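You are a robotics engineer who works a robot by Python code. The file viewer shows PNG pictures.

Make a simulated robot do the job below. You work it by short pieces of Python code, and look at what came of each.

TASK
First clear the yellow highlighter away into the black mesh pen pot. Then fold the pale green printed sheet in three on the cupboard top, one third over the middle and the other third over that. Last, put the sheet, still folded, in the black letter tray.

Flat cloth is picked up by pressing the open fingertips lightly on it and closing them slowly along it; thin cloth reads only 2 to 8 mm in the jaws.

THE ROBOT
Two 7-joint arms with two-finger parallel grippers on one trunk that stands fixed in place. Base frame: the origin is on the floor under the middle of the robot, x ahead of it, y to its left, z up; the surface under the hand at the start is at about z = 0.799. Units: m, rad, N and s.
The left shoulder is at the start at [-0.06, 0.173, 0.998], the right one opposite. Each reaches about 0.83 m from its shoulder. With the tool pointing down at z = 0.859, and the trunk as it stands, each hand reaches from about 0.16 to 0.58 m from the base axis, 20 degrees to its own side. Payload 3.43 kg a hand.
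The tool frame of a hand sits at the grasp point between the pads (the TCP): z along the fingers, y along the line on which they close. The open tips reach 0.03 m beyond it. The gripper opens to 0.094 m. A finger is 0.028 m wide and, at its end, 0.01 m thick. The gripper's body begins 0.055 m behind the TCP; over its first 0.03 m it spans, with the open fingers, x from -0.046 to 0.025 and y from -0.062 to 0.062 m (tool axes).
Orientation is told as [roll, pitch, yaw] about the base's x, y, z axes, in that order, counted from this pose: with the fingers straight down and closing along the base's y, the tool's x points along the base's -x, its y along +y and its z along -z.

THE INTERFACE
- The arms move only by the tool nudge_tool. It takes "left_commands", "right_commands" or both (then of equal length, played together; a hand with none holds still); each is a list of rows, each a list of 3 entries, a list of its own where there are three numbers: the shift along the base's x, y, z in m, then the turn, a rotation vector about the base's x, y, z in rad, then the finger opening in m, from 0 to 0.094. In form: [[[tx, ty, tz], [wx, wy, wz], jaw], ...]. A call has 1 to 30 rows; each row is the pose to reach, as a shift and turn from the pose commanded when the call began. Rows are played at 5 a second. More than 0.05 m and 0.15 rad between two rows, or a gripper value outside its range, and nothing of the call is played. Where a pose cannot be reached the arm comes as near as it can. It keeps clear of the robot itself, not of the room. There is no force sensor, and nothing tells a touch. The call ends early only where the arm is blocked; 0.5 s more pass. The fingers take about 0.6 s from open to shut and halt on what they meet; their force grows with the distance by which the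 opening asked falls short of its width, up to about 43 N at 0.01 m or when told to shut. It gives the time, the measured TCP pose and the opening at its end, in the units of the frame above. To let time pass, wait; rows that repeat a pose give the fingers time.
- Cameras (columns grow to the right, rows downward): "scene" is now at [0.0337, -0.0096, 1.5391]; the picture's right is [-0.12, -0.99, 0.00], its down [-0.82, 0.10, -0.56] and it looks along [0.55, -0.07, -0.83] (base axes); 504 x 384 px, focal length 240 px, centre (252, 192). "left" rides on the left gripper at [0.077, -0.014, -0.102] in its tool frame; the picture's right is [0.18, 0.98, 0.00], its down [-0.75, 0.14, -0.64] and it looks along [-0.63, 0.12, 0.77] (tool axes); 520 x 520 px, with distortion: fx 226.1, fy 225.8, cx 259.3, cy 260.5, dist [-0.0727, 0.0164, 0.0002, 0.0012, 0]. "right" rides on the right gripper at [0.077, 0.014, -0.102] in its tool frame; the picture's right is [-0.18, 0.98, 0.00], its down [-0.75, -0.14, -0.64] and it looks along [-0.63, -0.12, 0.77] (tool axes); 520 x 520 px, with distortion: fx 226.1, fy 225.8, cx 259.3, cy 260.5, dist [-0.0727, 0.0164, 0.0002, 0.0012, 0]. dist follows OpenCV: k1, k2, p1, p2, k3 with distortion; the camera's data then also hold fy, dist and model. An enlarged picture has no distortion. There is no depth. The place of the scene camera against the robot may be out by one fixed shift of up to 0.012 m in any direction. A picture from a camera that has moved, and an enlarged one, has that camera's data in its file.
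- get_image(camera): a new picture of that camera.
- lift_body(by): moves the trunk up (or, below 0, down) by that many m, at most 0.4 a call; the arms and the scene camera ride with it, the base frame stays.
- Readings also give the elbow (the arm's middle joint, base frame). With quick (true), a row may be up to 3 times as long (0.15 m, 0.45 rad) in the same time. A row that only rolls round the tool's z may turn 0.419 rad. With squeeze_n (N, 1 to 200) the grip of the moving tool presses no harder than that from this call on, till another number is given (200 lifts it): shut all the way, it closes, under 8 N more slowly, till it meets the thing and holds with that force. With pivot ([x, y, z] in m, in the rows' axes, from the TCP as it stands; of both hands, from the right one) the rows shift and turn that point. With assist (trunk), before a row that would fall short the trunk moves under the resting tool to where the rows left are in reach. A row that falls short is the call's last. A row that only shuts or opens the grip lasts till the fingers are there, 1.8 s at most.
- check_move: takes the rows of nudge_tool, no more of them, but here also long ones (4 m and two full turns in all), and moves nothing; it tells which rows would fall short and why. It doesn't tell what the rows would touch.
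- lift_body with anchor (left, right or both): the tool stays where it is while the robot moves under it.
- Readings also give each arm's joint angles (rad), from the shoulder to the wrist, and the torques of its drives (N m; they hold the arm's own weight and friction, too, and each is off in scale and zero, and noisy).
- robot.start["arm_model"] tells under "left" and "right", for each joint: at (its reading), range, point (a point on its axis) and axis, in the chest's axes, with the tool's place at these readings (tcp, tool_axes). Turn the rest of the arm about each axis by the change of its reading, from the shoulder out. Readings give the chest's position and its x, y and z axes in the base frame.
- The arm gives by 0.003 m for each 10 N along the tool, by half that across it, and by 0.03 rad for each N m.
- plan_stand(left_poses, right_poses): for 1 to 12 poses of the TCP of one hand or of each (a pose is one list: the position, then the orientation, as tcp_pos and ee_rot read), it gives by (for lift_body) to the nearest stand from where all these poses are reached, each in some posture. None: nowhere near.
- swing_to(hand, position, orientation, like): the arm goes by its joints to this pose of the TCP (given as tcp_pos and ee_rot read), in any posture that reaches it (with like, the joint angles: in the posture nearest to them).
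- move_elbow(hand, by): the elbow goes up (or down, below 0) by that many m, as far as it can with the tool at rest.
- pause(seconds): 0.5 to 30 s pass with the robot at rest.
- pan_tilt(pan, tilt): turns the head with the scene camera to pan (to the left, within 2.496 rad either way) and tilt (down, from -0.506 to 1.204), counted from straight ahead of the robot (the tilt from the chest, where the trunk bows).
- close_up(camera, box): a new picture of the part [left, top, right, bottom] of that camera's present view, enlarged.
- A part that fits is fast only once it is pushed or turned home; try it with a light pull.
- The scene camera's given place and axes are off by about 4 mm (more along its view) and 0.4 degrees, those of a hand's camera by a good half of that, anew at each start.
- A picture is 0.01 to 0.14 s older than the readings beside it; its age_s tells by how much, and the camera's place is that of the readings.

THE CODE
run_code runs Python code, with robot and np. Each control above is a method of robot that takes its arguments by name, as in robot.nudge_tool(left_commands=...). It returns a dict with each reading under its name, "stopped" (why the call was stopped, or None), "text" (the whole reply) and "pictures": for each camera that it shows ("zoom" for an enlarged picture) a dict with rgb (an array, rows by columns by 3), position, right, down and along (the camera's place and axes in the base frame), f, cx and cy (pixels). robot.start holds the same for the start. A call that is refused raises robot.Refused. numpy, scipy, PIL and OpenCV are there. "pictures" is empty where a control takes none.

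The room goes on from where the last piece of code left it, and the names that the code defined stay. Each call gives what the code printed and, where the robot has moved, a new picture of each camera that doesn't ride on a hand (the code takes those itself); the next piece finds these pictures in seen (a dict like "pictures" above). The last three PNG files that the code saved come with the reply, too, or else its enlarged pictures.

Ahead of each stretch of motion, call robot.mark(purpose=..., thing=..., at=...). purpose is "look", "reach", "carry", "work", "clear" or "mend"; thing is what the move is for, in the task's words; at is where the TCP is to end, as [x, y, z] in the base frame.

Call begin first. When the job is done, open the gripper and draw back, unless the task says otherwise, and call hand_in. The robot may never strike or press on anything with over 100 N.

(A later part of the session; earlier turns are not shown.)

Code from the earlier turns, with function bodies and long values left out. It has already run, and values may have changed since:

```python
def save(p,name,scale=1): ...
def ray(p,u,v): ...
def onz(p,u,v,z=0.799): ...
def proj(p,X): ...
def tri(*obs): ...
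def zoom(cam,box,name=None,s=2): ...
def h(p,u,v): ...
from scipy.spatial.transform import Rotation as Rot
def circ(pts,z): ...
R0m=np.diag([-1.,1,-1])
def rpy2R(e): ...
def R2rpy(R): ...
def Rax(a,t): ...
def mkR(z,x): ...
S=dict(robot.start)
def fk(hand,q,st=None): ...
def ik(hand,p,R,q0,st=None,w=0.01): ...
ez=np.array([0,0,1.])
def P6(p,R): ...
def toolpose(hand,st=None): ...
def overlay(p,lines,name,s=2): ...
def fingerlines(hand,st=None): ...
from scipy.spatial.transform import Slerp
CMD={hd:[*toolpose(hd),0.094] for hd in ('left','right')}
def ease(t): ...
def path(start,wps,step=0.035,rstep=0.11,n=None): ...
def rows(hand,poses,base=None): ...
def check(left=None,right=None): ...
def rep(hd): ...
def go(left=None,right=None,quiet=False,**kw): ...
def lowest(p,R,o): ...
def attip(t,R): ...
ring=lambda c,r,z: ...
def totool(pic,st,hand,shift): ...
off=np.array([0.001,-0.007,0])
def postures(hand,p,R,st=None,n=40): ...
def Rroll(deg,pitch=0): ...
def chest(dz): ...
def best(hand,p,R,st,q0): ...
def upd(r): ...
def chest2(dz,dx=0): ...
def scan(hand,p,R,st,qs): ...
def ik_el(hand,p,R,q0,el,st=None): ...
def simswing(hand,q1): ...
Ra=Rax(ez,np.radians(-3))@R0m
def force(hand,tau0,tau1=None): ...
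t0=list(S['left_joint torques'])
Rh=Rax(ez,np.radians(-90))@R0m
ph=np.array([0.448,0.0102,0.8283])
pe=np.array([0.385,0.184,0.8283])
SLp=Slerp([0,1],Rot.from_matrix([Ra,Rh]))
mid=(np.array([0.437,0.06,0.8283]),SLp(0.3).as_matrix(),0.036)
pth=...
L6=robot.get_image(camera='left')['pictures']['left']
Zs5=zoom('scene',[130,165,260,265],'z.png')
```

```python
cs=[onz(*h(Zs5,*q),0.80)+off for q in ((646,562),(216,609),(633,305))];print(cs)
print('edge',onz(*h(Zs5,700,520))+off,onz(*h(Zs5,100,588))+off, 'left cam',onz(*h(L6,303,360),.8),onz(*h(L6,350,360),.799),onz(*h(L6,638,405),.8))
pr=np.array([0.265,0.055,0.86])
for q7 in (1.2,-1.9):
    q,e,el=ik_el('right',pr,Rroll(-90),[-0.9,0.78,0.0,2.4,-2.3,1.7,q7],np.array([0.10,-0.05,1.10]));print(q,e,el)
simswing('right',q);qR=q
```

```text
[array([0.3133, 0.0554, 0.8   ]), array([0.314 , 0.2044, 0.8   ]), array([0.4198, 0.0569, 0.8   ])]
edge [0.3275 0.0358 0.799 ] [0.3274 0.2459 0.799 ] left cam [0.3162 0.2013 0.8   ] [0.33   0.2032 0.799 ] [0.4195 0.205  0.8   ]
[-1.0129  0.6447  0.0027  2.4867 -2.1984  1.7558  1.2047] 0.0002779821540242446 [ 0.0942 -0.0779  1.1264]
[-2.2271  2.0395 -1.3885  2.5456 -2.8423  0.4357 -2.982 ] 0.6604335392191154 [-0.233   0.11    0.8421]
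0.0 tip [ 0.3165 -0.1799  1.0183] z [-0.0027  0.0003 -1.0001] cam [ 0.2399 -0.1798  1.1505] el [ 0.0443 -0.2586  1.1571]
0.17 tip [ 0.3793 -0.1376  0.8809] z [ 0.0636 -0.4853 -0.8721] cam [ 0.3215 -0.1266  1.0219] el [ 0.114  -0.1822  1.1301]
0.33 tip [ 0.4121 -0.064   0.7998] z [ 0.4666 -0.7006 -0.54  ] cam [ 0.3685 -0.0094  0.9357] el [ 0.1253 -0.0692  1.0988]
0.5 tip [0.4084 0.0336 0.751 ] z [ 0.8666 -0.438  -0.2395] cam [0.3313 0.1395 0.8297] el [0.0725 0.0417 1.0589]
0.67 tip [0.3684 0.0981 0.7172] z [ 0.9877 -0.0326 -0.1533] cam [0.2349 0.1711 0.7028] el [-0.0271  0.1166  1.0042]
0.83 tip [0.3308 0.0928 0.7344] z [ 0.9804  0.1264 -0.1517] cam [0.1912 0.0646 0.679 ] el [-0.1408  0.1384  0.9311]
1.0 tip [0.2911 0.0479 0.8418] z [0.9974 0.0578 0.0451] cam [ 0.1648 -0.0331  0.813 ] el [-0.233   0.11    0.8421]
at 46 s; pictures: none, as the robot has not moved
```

```python
for pr in ([0.27,0.055,0.86],[0.27,0.07,0.93]):
    pr=np.array(pr)
    q,e,el=ik_el('right',pr,Rroll(-90),[-0.9,0.78,0.0,2.4,-2.3,1.7,1.2],np.array([0.10,-0.05,1.10]));print(q,e,el)
    simswing('right',q)
```

```text
[-1.0199  0.6426 -0.0209  2.4774 -2.2102  1.7375  1.2039] 0.0002809471837758166 [ 0.0935 -0.0781  1.127 ]
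0.0 tip [ 0.3165 -0.1799  1.0183] z [-0.0027  0.0003 -1.0001] cam [ 0.2399 -0.1798  1.1505] el [ 0.0443 -0.2586  1.1571]
0.17 tip [ 0.318  -0.1851  0.9585] z [-0.0538 -0.3637 -0.93  ] cam [ 0.2483 -0.1383  1.0862] el [ 0.0667 -0.2393  1.1517]
0.33 tip [ 0.3266 -0.1824  0.9257] z [ 0.0603 -0.6691 -0.7408] cam [ 0.2422 -0.1037  1.026 ] el [ 0.0846 -0.2142  1.1466]
0.5 tip [ 0.3424 -0.1582  0.9114] z [ 0.3187 -0.814  -0.4858] cam [ 0.2282 -0.0777  0.9733] el [ 0.0969 -0.1842  1.1418]
0.67 tip [ 0.3542 -0.1051  0.903 ] z [ 0.637  -0.7341 -0.2356] cam [ 0.2114 -0.0577  0.9293] el [ 0.1028 -0.1506  1.1371]
0.83 tip [ 0.3447 -0.028   0.8882] z [ 0.8983 -0.4356 -0.0584] cam [ 0.1924 -0.0396  0.8926] el [ 0.1018 -0.1148  1.1323]
1.0 tip [0.3   0.055 0.86 ] z [ 1.0001 -0.0001  0.0001] cam [ 0.168 -0.022  0.86 ] el [ 0.0935 -0.0781  1.127 ]
[-0.8762  0.4628  0.2616  2.4084 -2.1667  1.706   0.9087] 0.0006722663245563996 [ 0.0853 -0.136   1.1466]
0.0 tip [ 0.3165 -0.1799  1.0183] z [-0.0027  0.0003 -1.0001] cam [ 0.2399 -0.1798  1.1505] el [ 0.0443 -0.2586  1.1571]
0.17 tip [ 0.3174 -0.1821  0.9723] z [-0.0144 -0.3305 -0.9438] cam [ 0.2425 -0.1438  1.0999] el [ 0.0586 -0.2443  1.1545]
0.33 tip [ 0.3266 -0.1761  0.949 ] z [ 0.1163 -0.6041 -0.7885] cam [ 0.236  -0.1126  1.0544] el [ 0.0705 -0.2269  1.1524]
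0.5 tip [ 0.3423 -0.1499  0.9421] z [ 0.3657 -0.7365 -0.5692] cam [ 0.2245 -0.0857  1.0153] el [ 0.0794 -0.2069  1.1506]
0.67 tip [ 0.3535 -0.0963  0.9426] z [ 0.6615 -0.6718 -0.3336] cam [ 0.2104 -0.0606  0.9827] el [ 0.085  -0.1847  1.1491]
0.83 tip [ 0.344  -0.0182  0.9409] z [ 0.9041 -0.407  -0.1309] cam [ 0.1927 -0.0344  0.955 ] el [ 0.0871 -0.1609  1.1478]
1.0 tip [0.3  0.07 0.93] z [ 1.0001 -0.0002  0.0002] cam [ 0.168  -0.007   0.9299] el [ 0.0853 -0.136   1.1466]
at 46 s; pictures: none, as the robot has not moved
```

```python
pr=np.array([0.27,0.055,0.87])
q1,e,el=ik_el('right',pr,Rroll(-90),[-0.9,0.78,0.0,2.4,-2.3,1.7,1.2],np.array([0.10,-0.05,1.10]))
q0=np.array(S['right_joint angles'])
W=[]
for t,dz,j in ((0.25,0.035,0.07),(0.5,0.04,0.05),(0.75,0.025,0.03)):
    P,R,_,_=fk('right',q0+t*(q1-q0));U,_,Vt=np.linalg.svd(R);W.append((P+[-0.01,0,dz],U@Vt,j))
pre=np.array([0.272,0.056,0.803])
W+=[(np.array([0.272,0.05,0.85]),Rroll(-90),0.03),(pre,Rroll(-90),0.03)]
ZT=0.7995
def foldpose(yc,sg,th,u,hh,x,jaw=0):
    """clamp's inner edge at (u,hh) from the crease yc; sg=+1: flap goes toward +y"""
    t=np.radians(th);e=np.array([0,-sg*np.cos(t),np.sin(t)])
    return (np.array([x,yc+sg*u,ZT+hh])+0.014*e,Rroll(sg*(-90+th)),jaw)
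KEY=[(45,-.027,.023),(90,-.006,.038),(135,.017,.039),(160,.030,.026),(164,.033,.0105)]
f1=[foldpose(0.104,1,*k,0.315) for k in KEY]
f2=[(np.array([0.272,0.15,0.82]),Rroll(74),.02),(np.array([0.272,0.2,0.803]),Rroll(90),.03),(np.array([0.315,0.2,0.812]),Rroll(90),0)]+[foldpose(0.154,-1,*k,0.315) for k in KEY]
print(check(right=W))
print(check(right=W+[(pre+[0.043,0,0.009],Rroll(-90),0)]+f1+f2))
```

```text
every row is in reach
every row is in reach
at 46 s; pictures: scene
```

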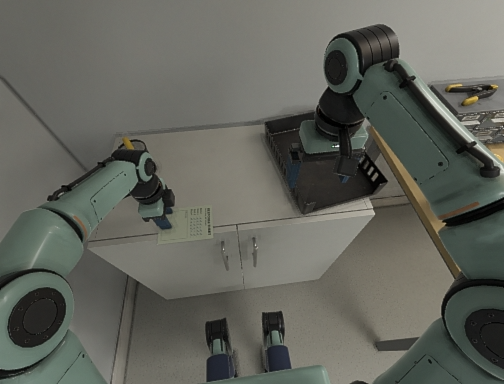

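```python
o,dd=ray(*h(Zs5,715,595));post=o+dd*(0.328-o[0])/dd[0]+off;print('post',post)
o,dd=ray(*h(Zs5,716,663));top=o+dd*(post[1]-off[1]-o[1])/dd[1]+off;print('top by y',top, 'by x',o+dd*(0.295-o[0])/dd[0]+off)
pth=path(CMD['right'],W,step=0.03,rstep=0.115);print(len(pth))
for p,R,j in pth[::2]:
    c=[p+R@np.array([x,y,0.03]) for x in(-.014,.014) for y in (-j/2-.012,j/2+.012)];c=np.array(c);print(p,c[:,0].max().round(3),c[:,2].min().round(3))
print(check(right=pth))
```

```text
post [0.329  0.0378 0.7257]
top by y [0.2963 0.0378 0.7393] by x [0.296  0.0378 0.74  ]
28
[ 0.3154 -0.1786  1.0481] 0.329 1.017
[ 0.3131 -0.1777  1.0345] 0.328 0.996
[ 0.3114 -0.1742  1.0162] 0.328 0.97
[ 0.3112 -0.1692  1.001 ] 0.329 0.95
[ 0.3151 -0.1599  0.989 ] 0.338 0.938
[ 0.3207 -0.1456  0.9785] 0.347 0.929
[ 0.3223 -0.128   0.9673] 0.352 0.921
[ 0.3217 -0.1026  0.9562] 0.354 0.915
[ 0.3205 -0.0722  0.9438] 0.355 0.909
[ 0.3177 -0.0414  0.928 ] 0.352 0.896
[ 0.3013 -0.0041  0.9073] 0.336 0.877
[0.2807 0.0313 0.8804] 0.314 0.852
[0.272  0.0511 0.8456] 0.302 0.819
[0.272  0.0558 0.8081] 0.302 0.781
every row is in reach
at 46 s; pictures: scene
```

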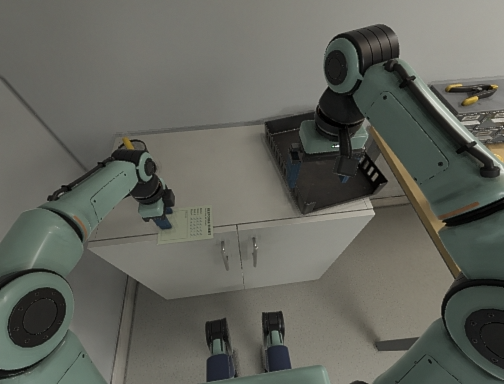

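```python
robot.mark(purpose='reach',thing='pale green printed sheet',at=[0.315,0.056,0.812])
go(right=pth);print(S['right_elbow']);rep('left')
R1=robot.get_image(camera='right')['pictures']['right'];save(R1,'r.png',2)
R1z=zoom('right',[200,150,320,270],'z.png')
```

```text
NOTE None ["right joints allow a turn about the tool's z of: [1.745, -3.316]"]
t 52.4 chest [-0.1079, -0.0004, 0.8751]
right tcp [0.2724 0.0549 0.8023] err mm [ 0.4 -1.1 -0.7] rot err [-0.004  -0.0012  0.0052] open 0.0303 
   q [-1.009, 0.852, -0.101, 2.45, -2.248, 1.801, 1.386] tau [-4.81, -10.14, 1.02, -1.18, -0.09, 1.11, 0.12]
[0.1134, -0.0256, 1.0871]
left tcp [0.3856 0.1833 0.8311] err mm [ 0.6 -0.7  2.6] rot err [ 0.001  -0.002  -0.0012] open 0.0358 
   q [-0.445, 0.33, -0.339, 1.55, -0.288, 1.129, -1.374] tau [-1.99, -9.37, 1.33, -4.52, -0.1, -0.05, -0.05]
at 52 s; pictures: scene, r.png, z.png
```

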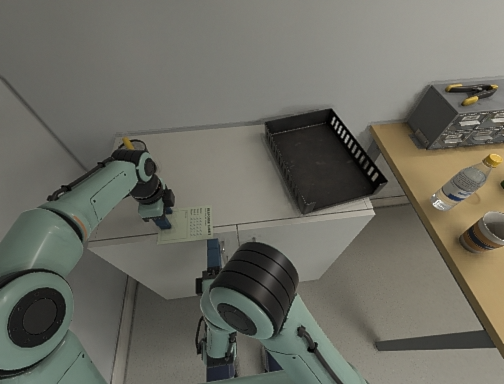

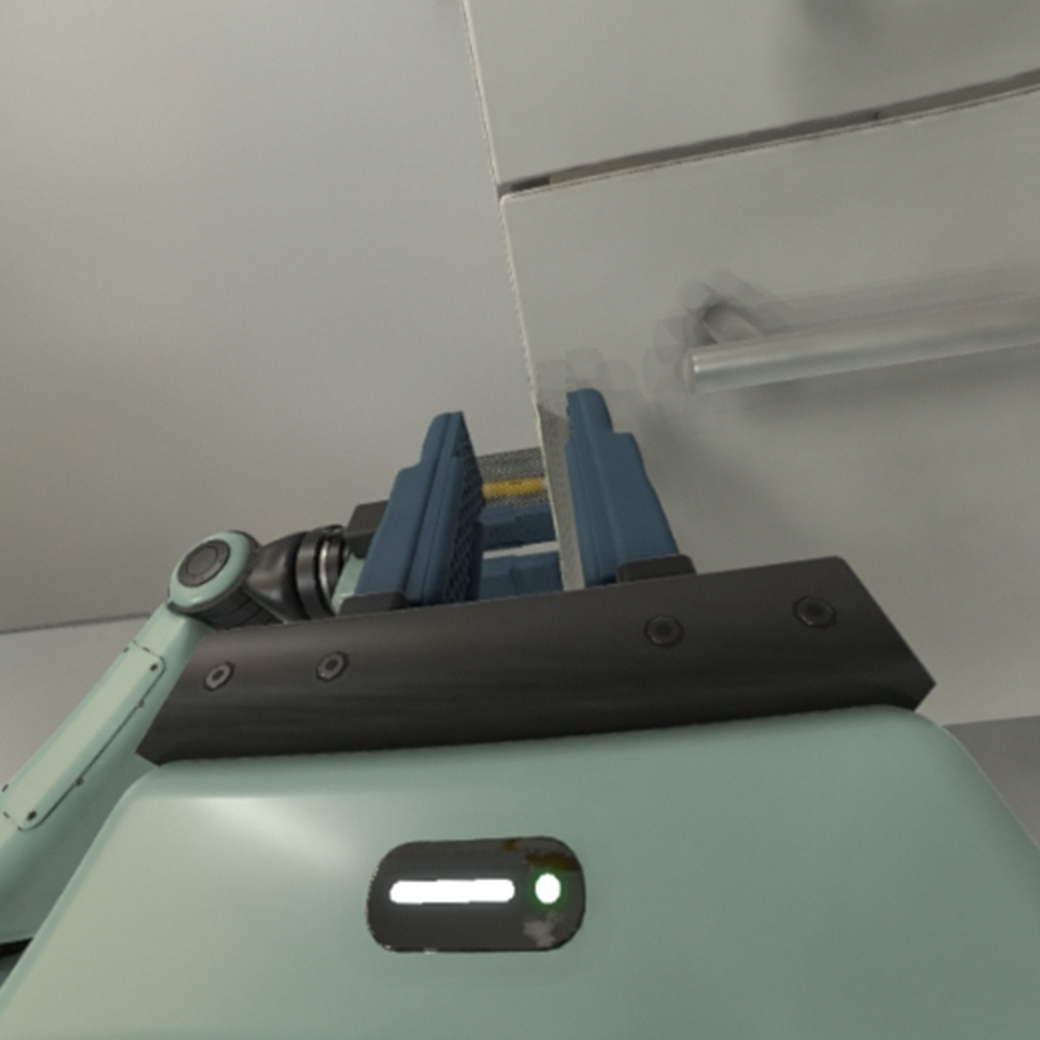

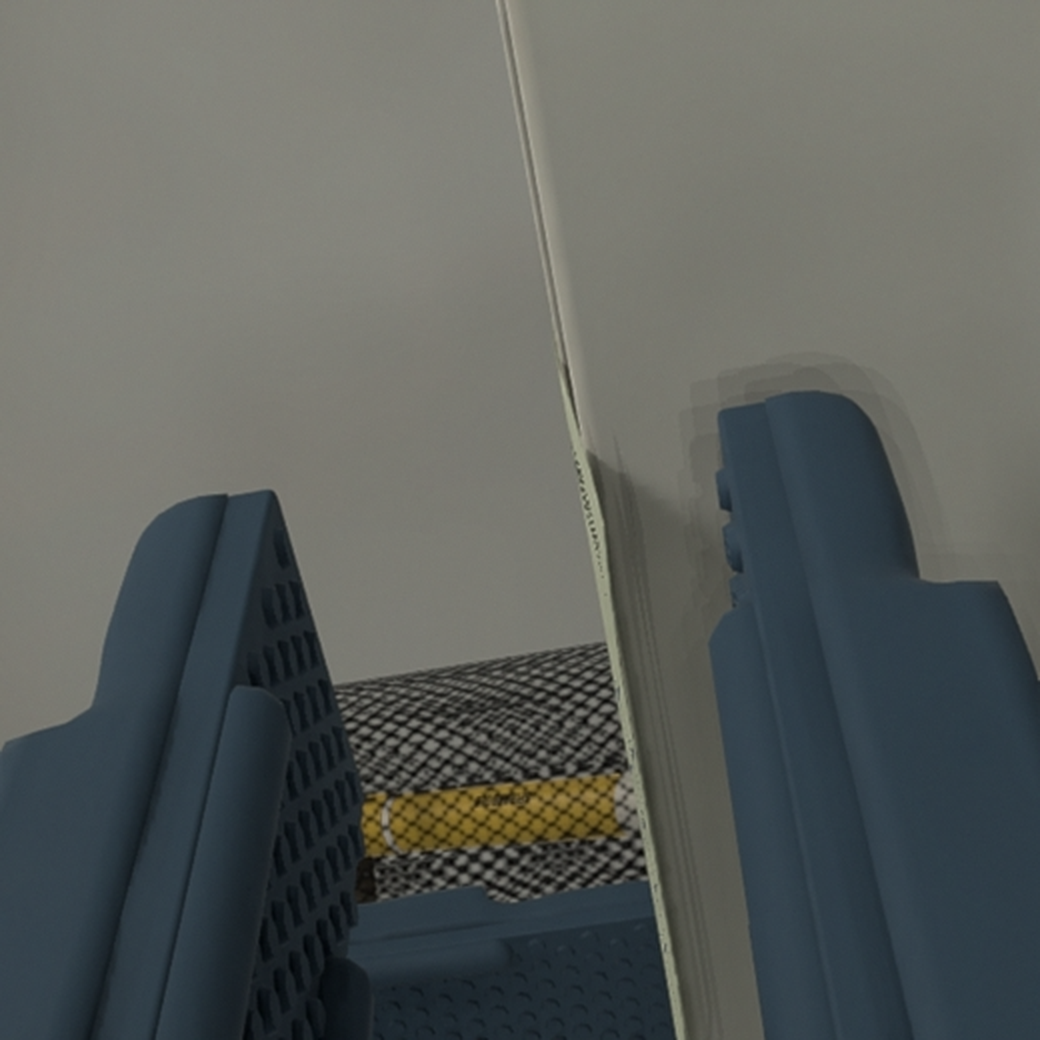

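```python
def onx(p,u,v,x):
    o,d_=ray(p,u,v); return o+d_*(x-o[0])/d_[0]
def ony(p,u,v,y):
    o,d_=ray(p,u,v); return o+d_*(y-o[1])/d_[1]
print(R1z['position'])
print('door top',onx(*h(R1z,505,0),0.33),onx(*h(R1z,570,370),0.33),'slab',onx(*h(R1z,497,0),0.35))
R2z=zoom('right',[255,180,295,240]);
overlay(R2z,[([[0.3155,0.055,0.80],[0.3155,0.2,0.80]],'red'),([[0.3155,0.055,0.80],[0.42,0.055,0.80]],'cyan'),([[0.33,0.0,0.799],[0.33,0.06,0.799]],'yellow')],'z.png')
Zs6=zoom('scene',[170,195,250,275]);overlay(Zs6,[([np.array(X)-off for X in L],c) for L,c in fingerlines('right')],'l.png')
```

```text
[ 0.1686 -0.0238  0.7889]
door top [0.33   0.0152 0.7966] [0.33   0.0456 0.7965] slab [0.35   0.0199 0.7982]
at 52 s; pictures: z.png, l.png
```

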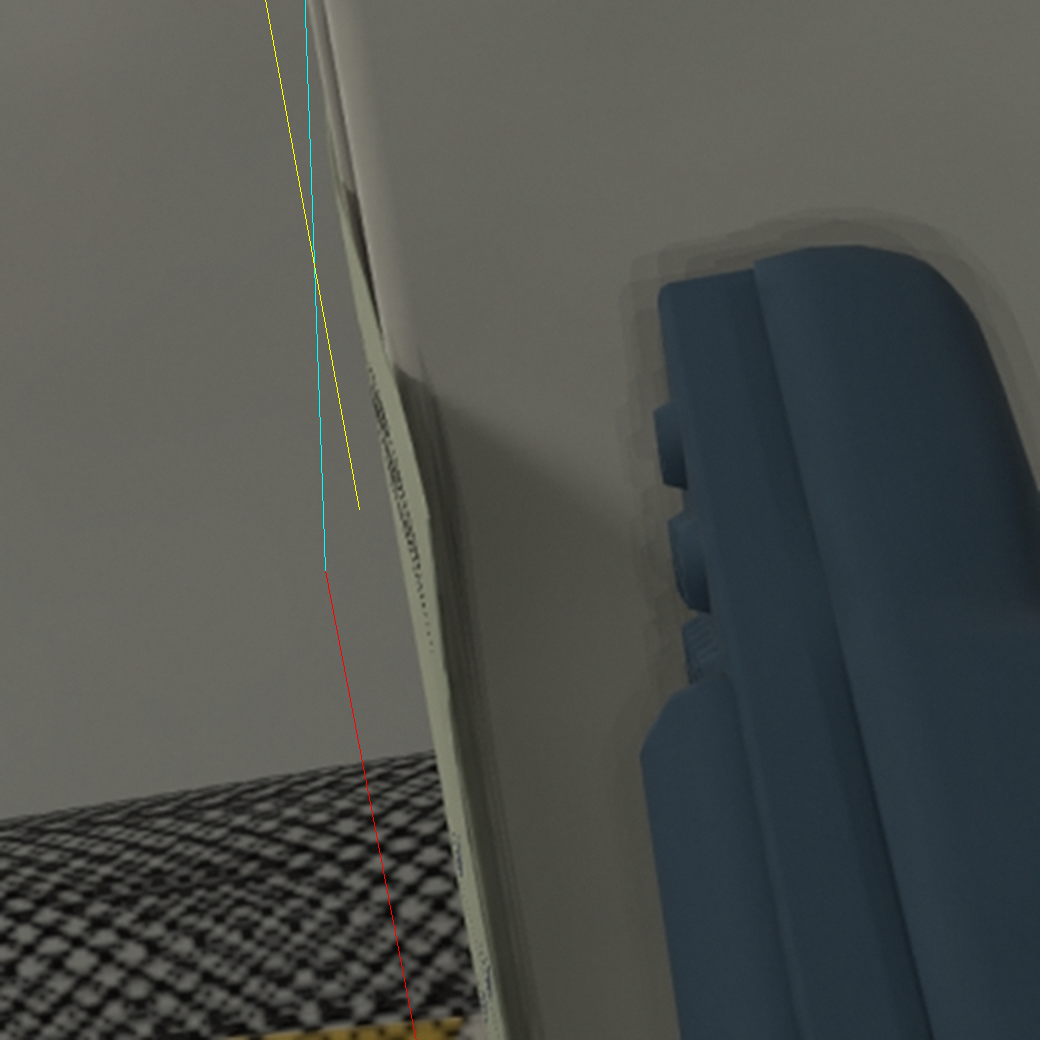

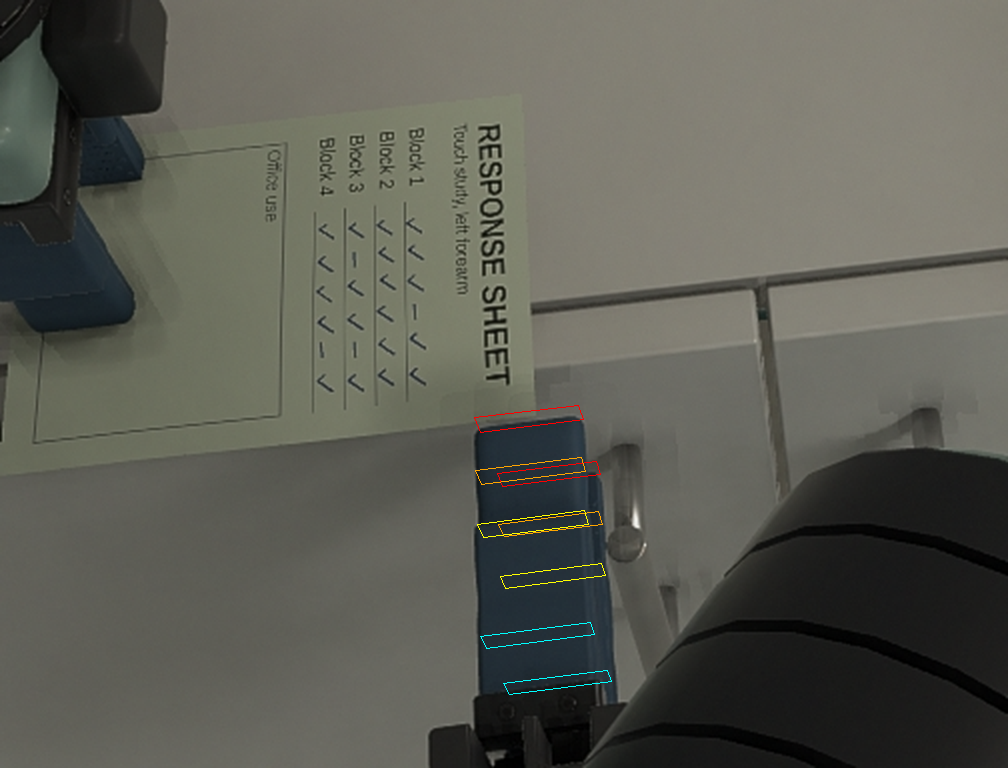

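```python
print(onx(*h(R2z,430,520),0.3155))
Rr=Rroll(-90);yg=0.0565
pth=path(CMD['right'],[(np.array([0.295,yg,0.8035]),Rr,0.028),(np.array([0.2955,yg,0.8195]),Rr,0.018),(np.array([0.3145,yg,0.8195]),Rr,0.018)],step=0.005)
print(len(pth));go(right=pth)
R2z=zoom('right',[215,160,315,260],'r.png')
Zs6=zoom('scene',[150,190,240,270],'z.png')
```

```text
[0.3155 0.0535 0.7953]
15
NOTE None ["right joints allow a turn about the tool's z of: [2.094, -2.967]"]
t 55.6 chest [-0.1085, 0.0005, 0.8755]
right tcp [0.314  0.0557 0.8178] err mm [-0.5 -0.8 -1.7] rot err [-0.004  -0.0022  0.0052] open 0.0182 
   q [-1.028, 0.782, -0.218, 2.37, -2.332, 1.649, 1.316] tau [-4.23, -10.65, 0.84, -2.24, -0.35, 1.09, 0.04]
at 56 s; pictures: scene, r.png, z.png
```

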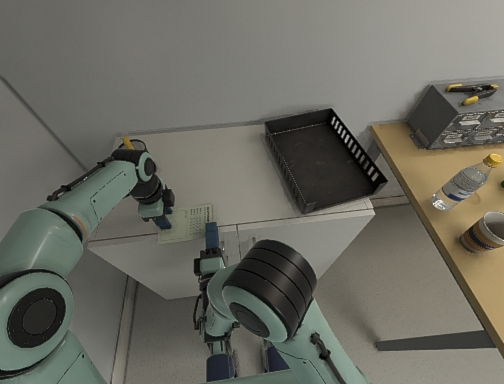

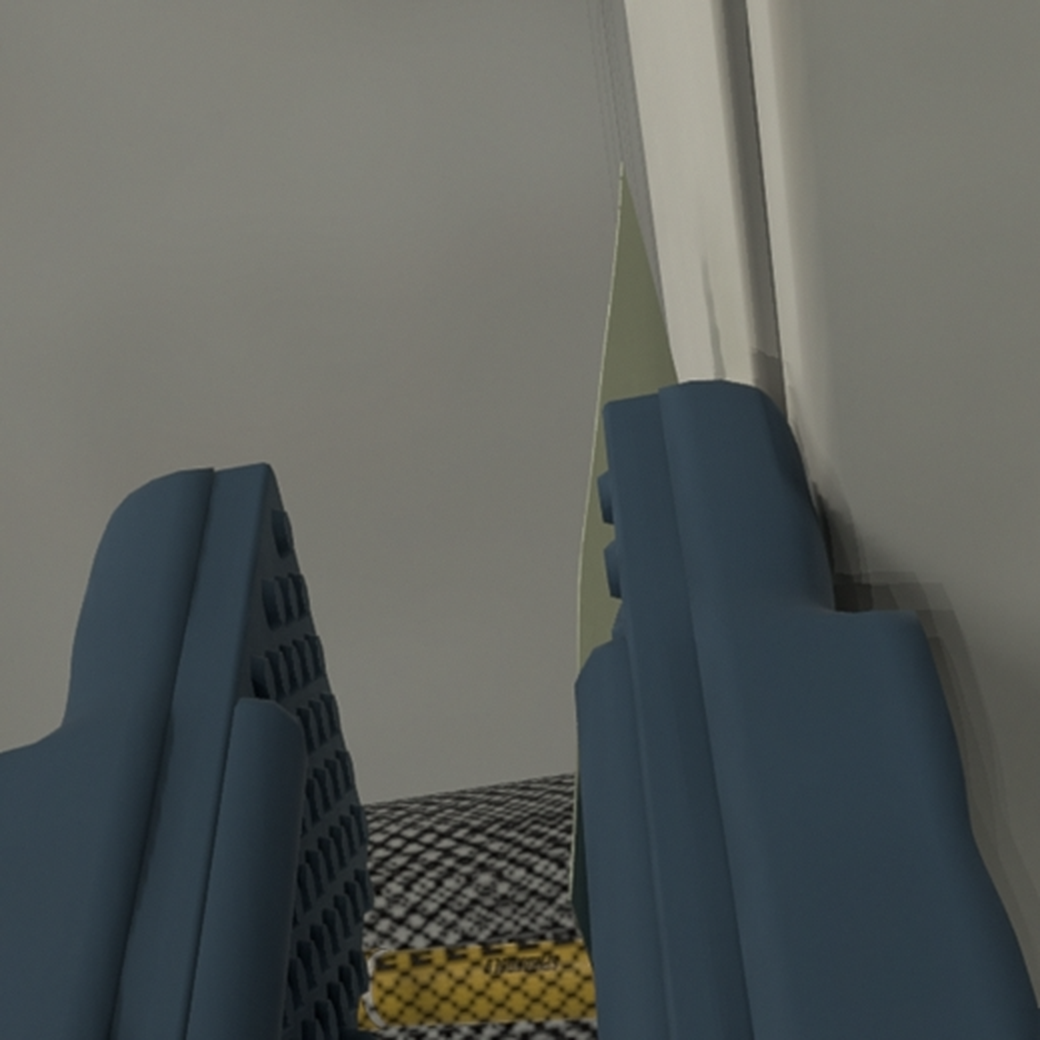

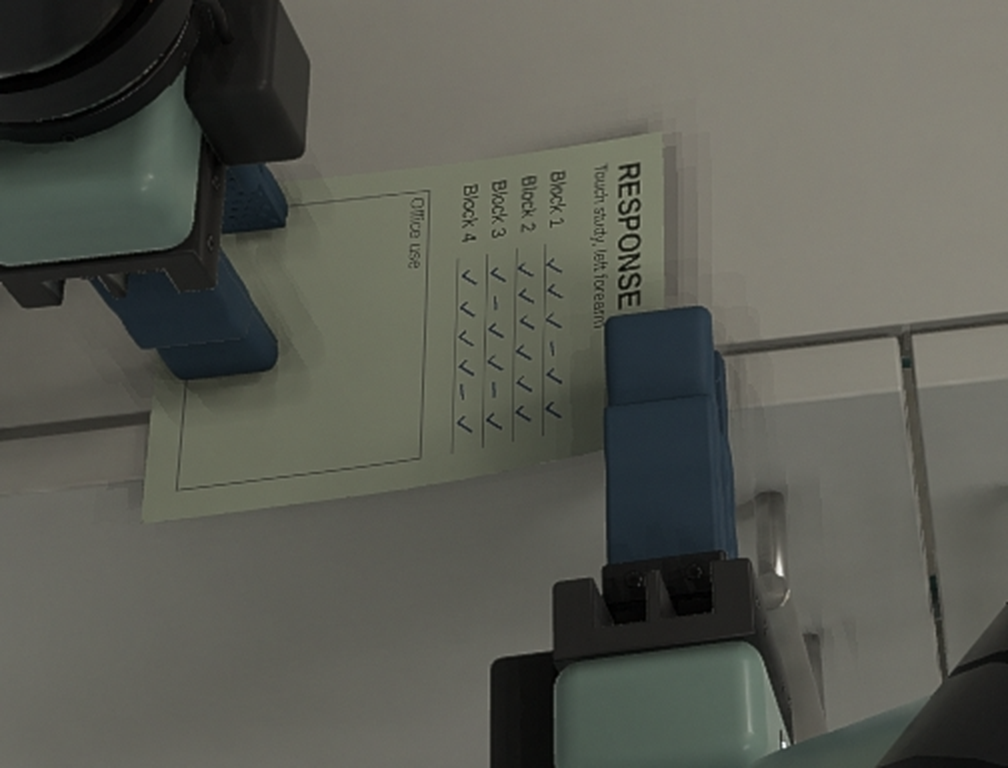

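```python
pth=[(np.array([0.3145,yg,z]),Rr,j) for z,j in ((0.8175,0.013),(0.8155,0.008),(0.8135,0.004),(0.813,0.0),(0.813,0.0),(0.813,0.0))]
go(right=pth,squeeze_n=15)
R2z=zoom('right',[215,160,315,260],'r.png')
Zs6=zoom('scene',[150,190,240,270],'z.png')
```

```text
NOTE None ["right joints allow a turn about the tool's z of: [2.094, -2.967]"]
t 57.3 chest [-0.1085, 0.0005, 0.8755]
right tcp [0.3148 0.0554 0.812 ] err mm [ 0.3 -1.1 -1. ] rot err [-0.002  -0.0022  0.0052] open 0.0051 
   q [-1.019, 0.803, -0.218, 2.367, -2.337, 1.658, 1.332] tau [-4.68, -10.46, 1.09, -1.82, -0.25, 1.2, 0.08]
at 57 s; pictures: scene, r.png, z.png
```

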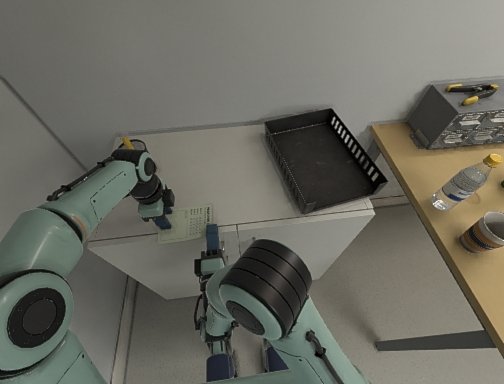

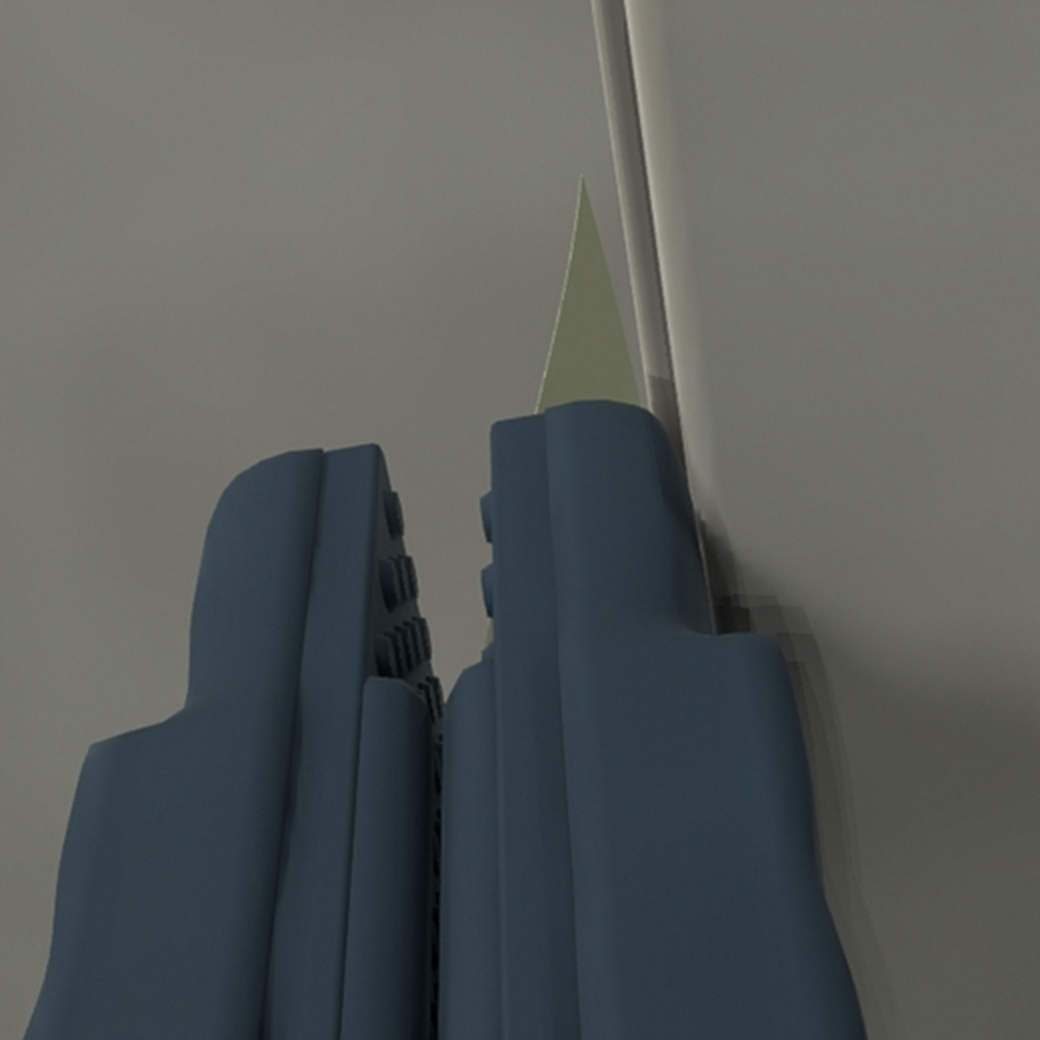

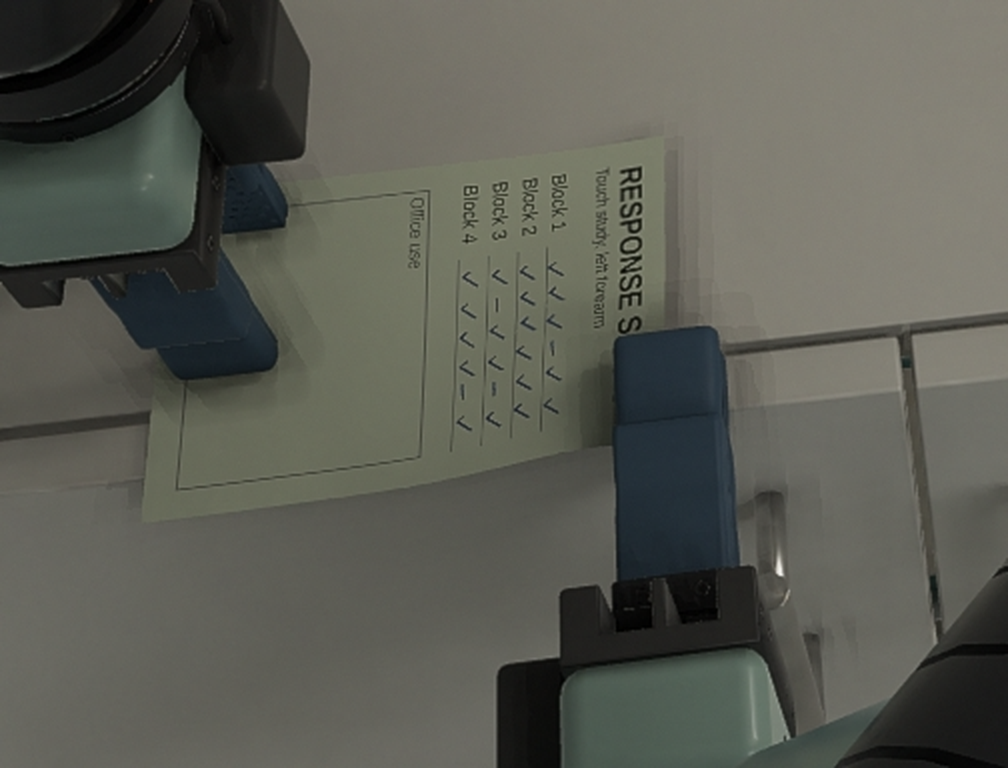

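```python
yc1=0.1035+0.001   # +1 mm: the right hand ends about 1 mm short in y
KEY=[(45,-.027,.025),(90,-.006,.039),(135,.017,.039),(160,.030,.027)]
f1=[foldpose(yc1,1,*k,0.3145) for k in KEY]
pth=path(CMD['right'],f1,step=0.012,rstep=0.125);print(len(pth),check(right=pth))
robot.mark(purpose='work',thing='pale green printed sheet',at=[float(v) for v in foldpose(yc1,1,165,.0338,.010,0.3145)[0]])
go(right=pth);rep('left')
R3=robot.get_image(camera='right')['pictures']['right'];save(R3,'r.png',2)
Zs6=zoom('scene',[140,180,230,260],'z.png')
L7=robot.get_image(camera='left')['pictures']['left'];save(L7,'l.png',2)
```

```text
27 every row is in reach
NOTE None ["right joints allow a turn about the tool's z of: [5.061, -0.349]"]
t 63.3 chest [-0.1085, 0.0005, 0.8753]
right tcp [0.3138 0.1464 0.8303] err mm [-0.7 -1.3 -1. ] rot err [-0.0041  0.0036 -0.0069] open 0.0048 
   q [-1.511, 1.012, -0.592, 2.082, -2.009, 1.258, -1.484] tau [-4.3, -11.43, -1.72, -3.28, -0.19, 1.08, 0.07]
left tcp [0.3856 0.1832 0.8311] err mm [ 0.6 -0.8  2.6] rot err [ 0.001  -0.002  -0.0012] open 0.0358 
   q [-0.445, 0.328, -0.339, 1.548, -0.288, 1.133, -1.374] tau [-2.14, -9.71, 1.53, -4.52, -0.1, -0.04, -0.04]
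at 64 s; pictures: scene, r.png, z.png, l.png
```

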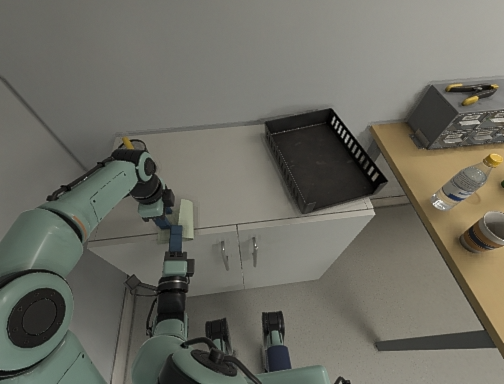

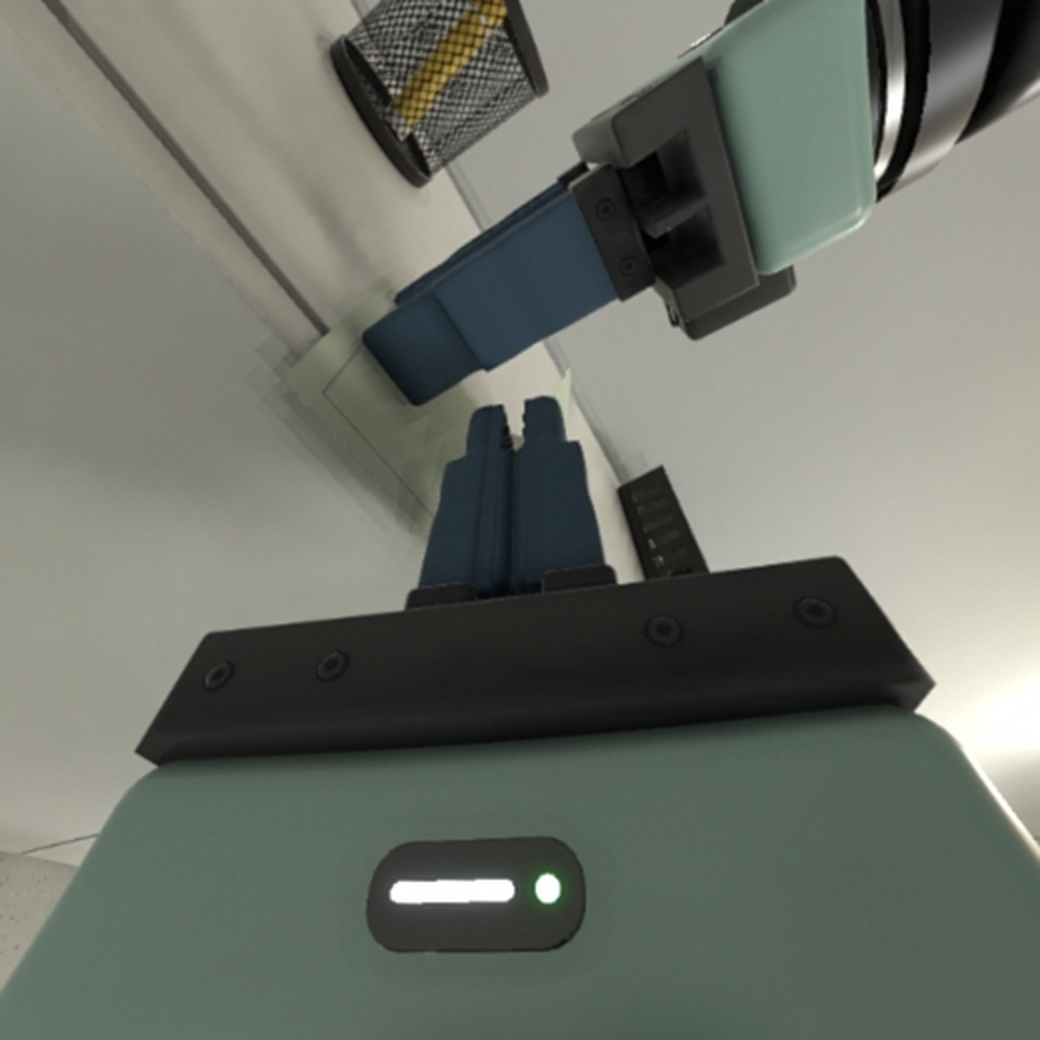

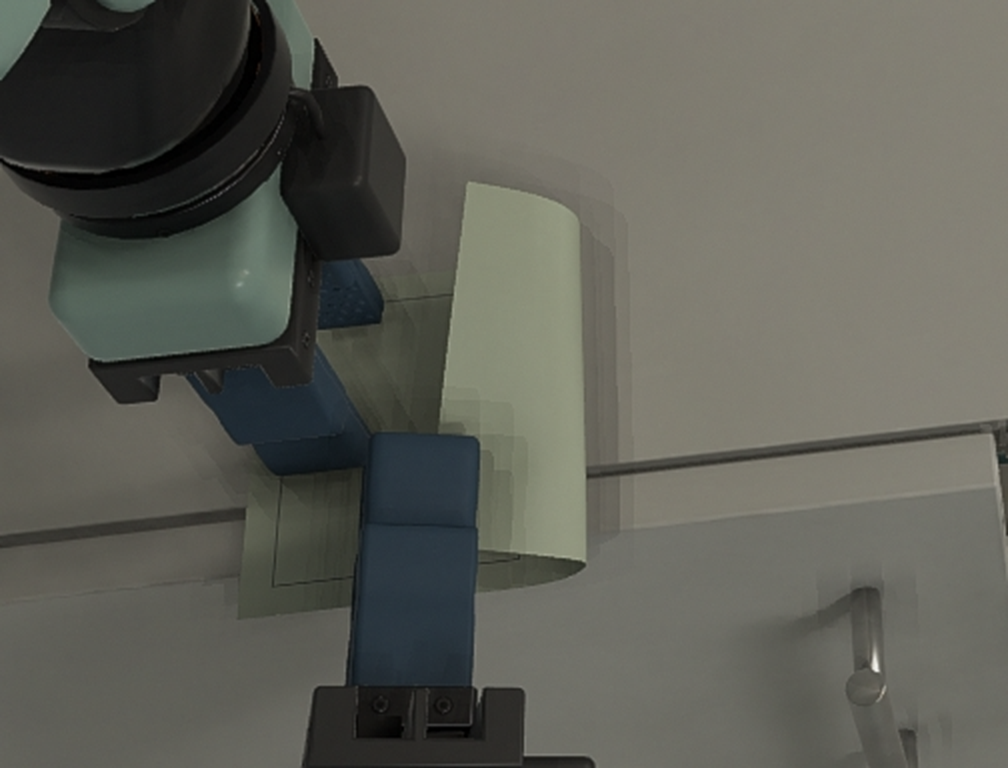

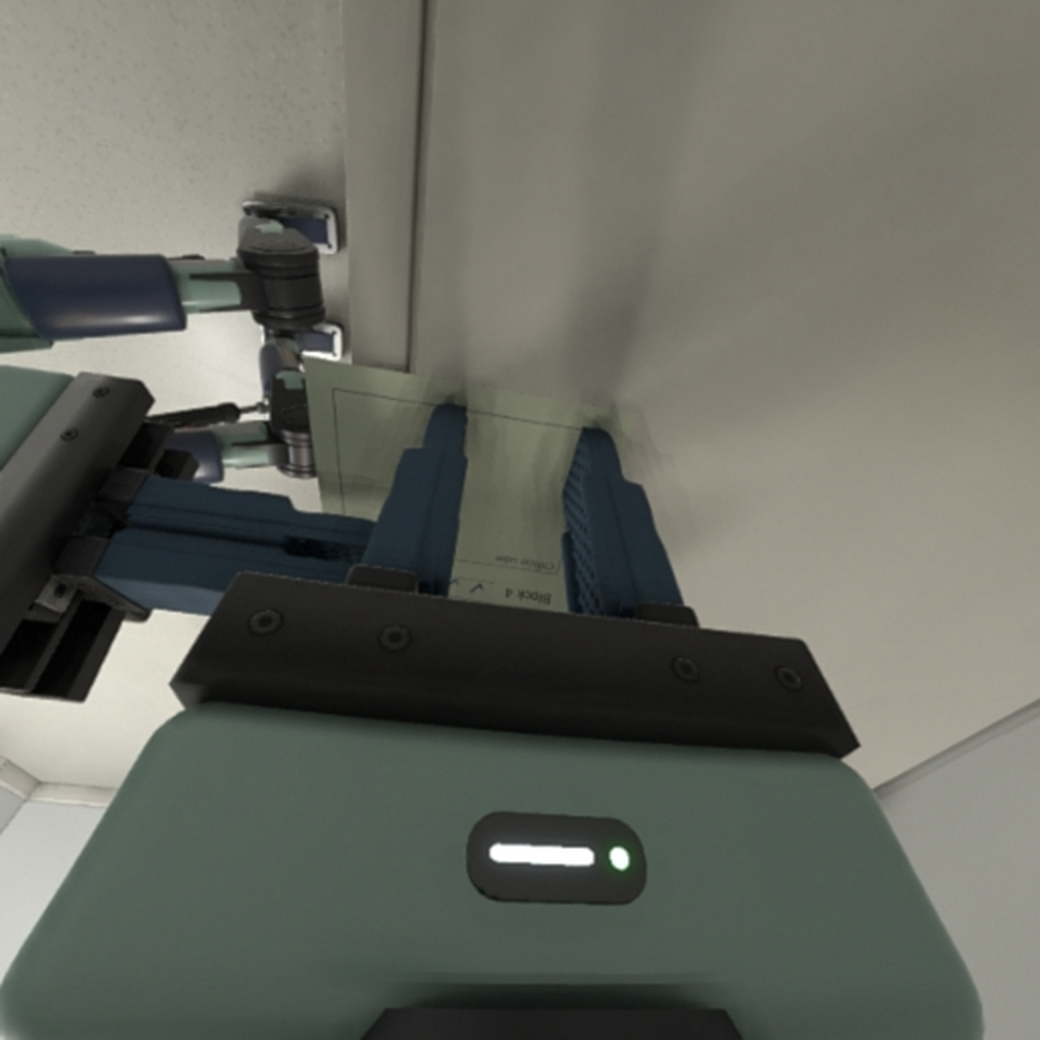

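```python
tr0=list(S['right_joint torques'])
go(right=path(CMD['right'],[foldpose(yc1,1,165,.0338,.0100,0.3145)],step=0.005))
print(force('right',tr0))
R3z=zoom('right',[160,130,340,310],'r.png')
Zs6=zoom('scene',[140,180,230,260],'z.png')
```

```text
NOTE None ["right joints allow a turn about the tool's z of: [5.061, -0.349]"]
t 65.9 chest [-0.1088, 0.0003, 0.8753]
right tcp [0.3151 0.1496 0.8166] err mm [ 0.6 -2.2  3.5] rot err [-0.0028 -0.0079 -0.0063] open 0.0044 
   q [-1.504, 1.07, -0.592, 2.061, -1.997, 1.269, -1.538] tau [-3.17, -8.56, -0.21, -1.68, 0.07, -0.9, 0.19]
[-0.3003 -0.8039  7.7621]
at 66 s; pictures: scene, r.png, z.png
```

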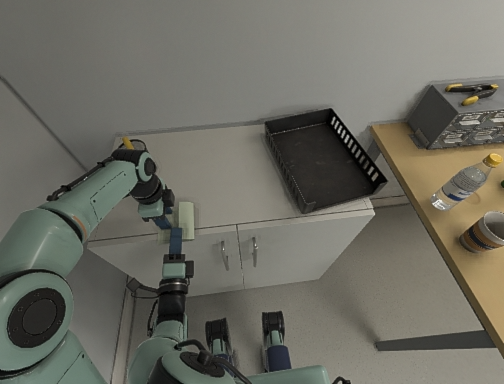

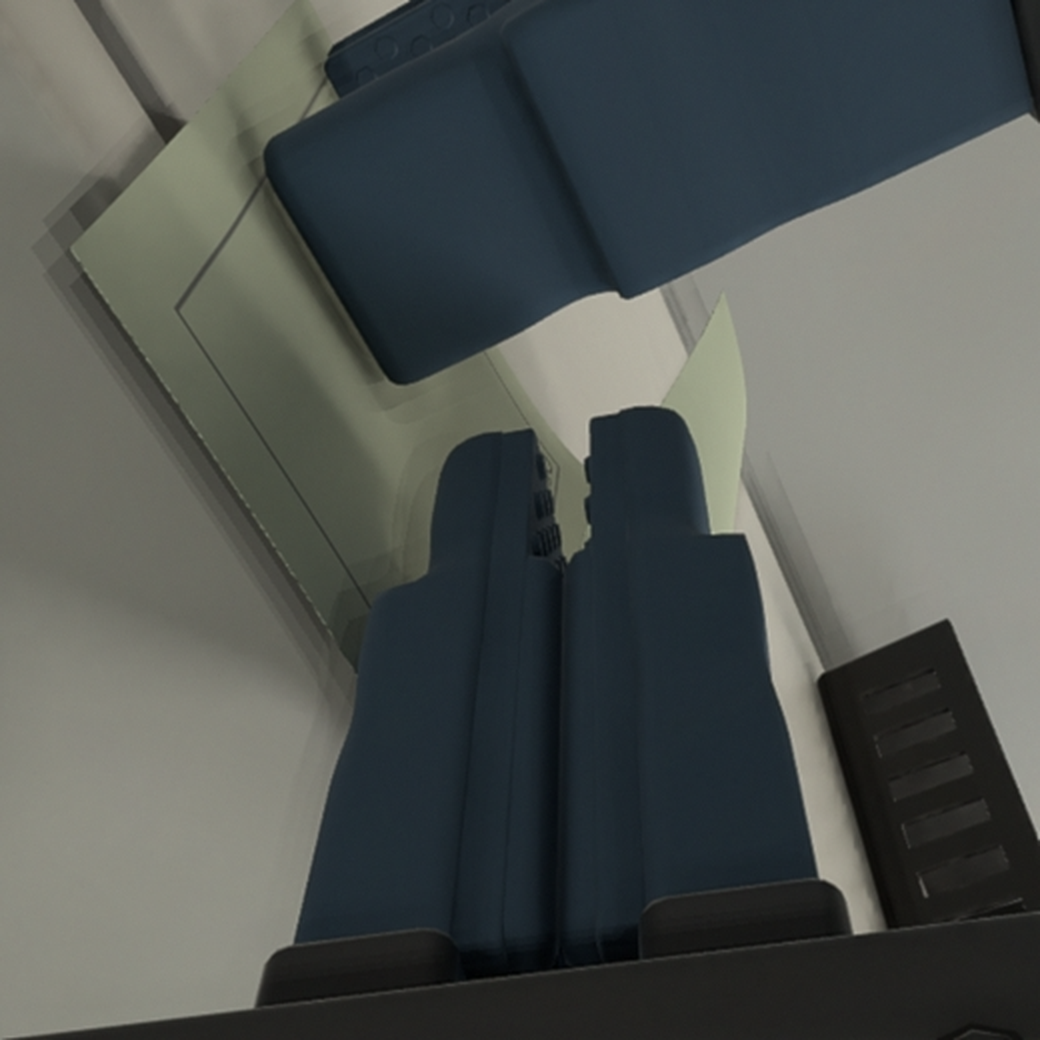

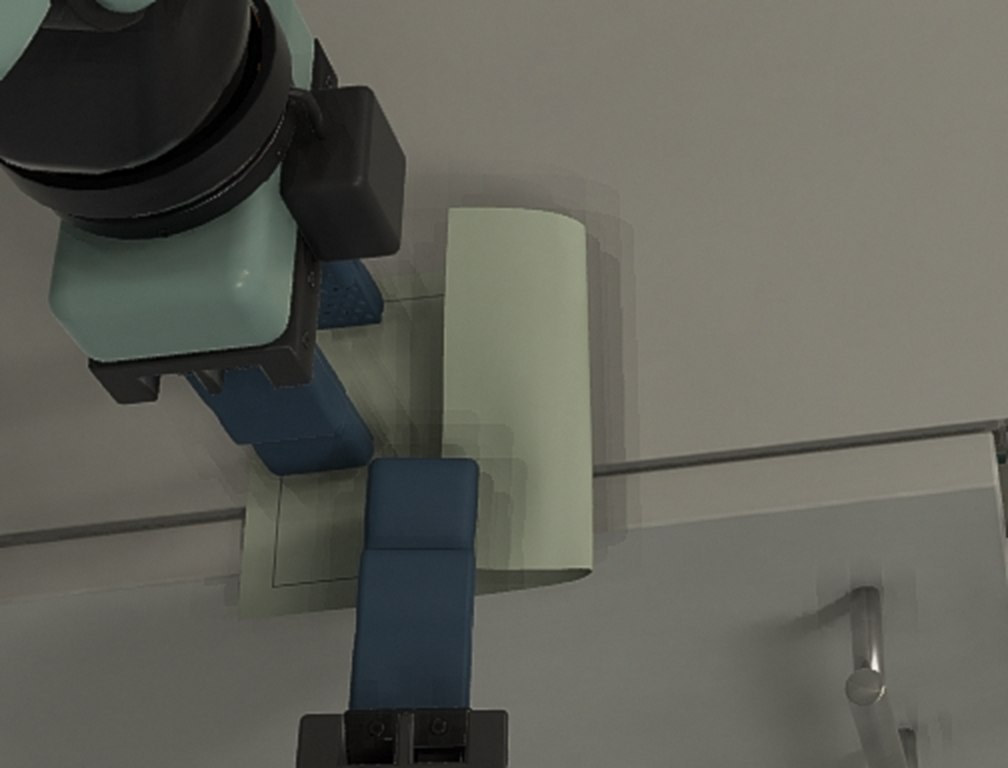

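```python
def sc(p):
    q=dict(p);q['position']=np.array(p['position'])+off;return q
Zc=sc(Zs6)
print('far corner',tri(h(Zc,449,208),h(R3z,723,292)))
print('near end corner',tri(h(Zc,239,617),h(R3z,71,250)))
for z in (0.802,0.808,0.815): print(z,'bulb near',onz(*h(Zc,592,572),z),'far',onz(*h(Zc,585,230),z))
print('near edge at clamp',onz(*h(Zc,477,569),0.813),'edge at tip',onz(*h(Zc,442,458),0.818))
print(S['right_elbow'],S['left_elbow'])
```

```text
far corner (array([0.416 , 0.1426, 0.8406]), [0.0016, 0.0016])
near end corner (array([0.3152, 0.2066, 0.7987]), [0.002, 0.002])
0.802 bulb near [0.3141 0.1066 0.802 ] far [0.4271 0.11   0.802 ]
0.808 bulb near [0.3114 0.1054 0.808 ] far [0.4233 0.1087 0.808 ]
0.815 bulb near [0.3083 0.1039 0.815 ] far [0.4188 0.1072 0.815 ]
near edge at clamp [0.3139 0.1358 0.813 ] edge at tip [0.3465 0.1455 0.818 ]
[0.006, 0.0579, 1.0767] [0.1066, 0.2293, 1.1291]
at 66 s; pictures: none, as the robot has not moved
```

```python
J=0.036
robot.mark(purpose='work',thing='pale green printed sheet',at=[0.385,0.114,0.829])
W=[(np.array([0.385,0.183,0.868]),Rh,J),(np.array([0.385,0.15,0.885]),Rh,J),(np.array([0.385,0.107,0.872]),Rh,J),(np.array([0.385,0.1125,0.843]),Rh,J)]
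pth=path(CMD['left'],W,step=0.012);print(len(pth),check(left=pth))
go(left=pth);rep('right')
R3z=zoom('right',[160,130,340,310],'r.png')
Zs6=zoom('scene',[140,180,230,260],'z.png')
L7=zoom('left',[130,110,370,350],'l.png')
```

```text
16 every row is in reach
NOTE None ["left joints allow a turn about the tool's z of: [1.92, -0.175]"]
t 69.8 chest [-0.1088, 0.0003, 0.8751]
left tcp [0.3854 0.1112 0.8432] err mm [ 0.4 -1.3  0.2] rot err [ 0.002  -0.003  -0.0032] open 0.0357 
   q [-0.489, 0.375, -0.192, 1.51, -0.349, 1.189, -1.18] tau [-3.2, -12.12, 2.3, -5.25, 0.01, -0.13, -0.04]
right tcp [0.3151 0.1497 0.8166] err mm [ 0.6 -2.1  3.5] rot err [-0.0098 -0.0108 -0.0101] open 0.0044 
   q [-1.504, 1.072, -0.592, 2.059, -1.995, 1.271, -1.541] tau [-2.92, -8.73, 0.22, -1.54, -0.14, -1.14, 0.27]
at 70 s; pictures: scene, r.png, z.png, l.png
```

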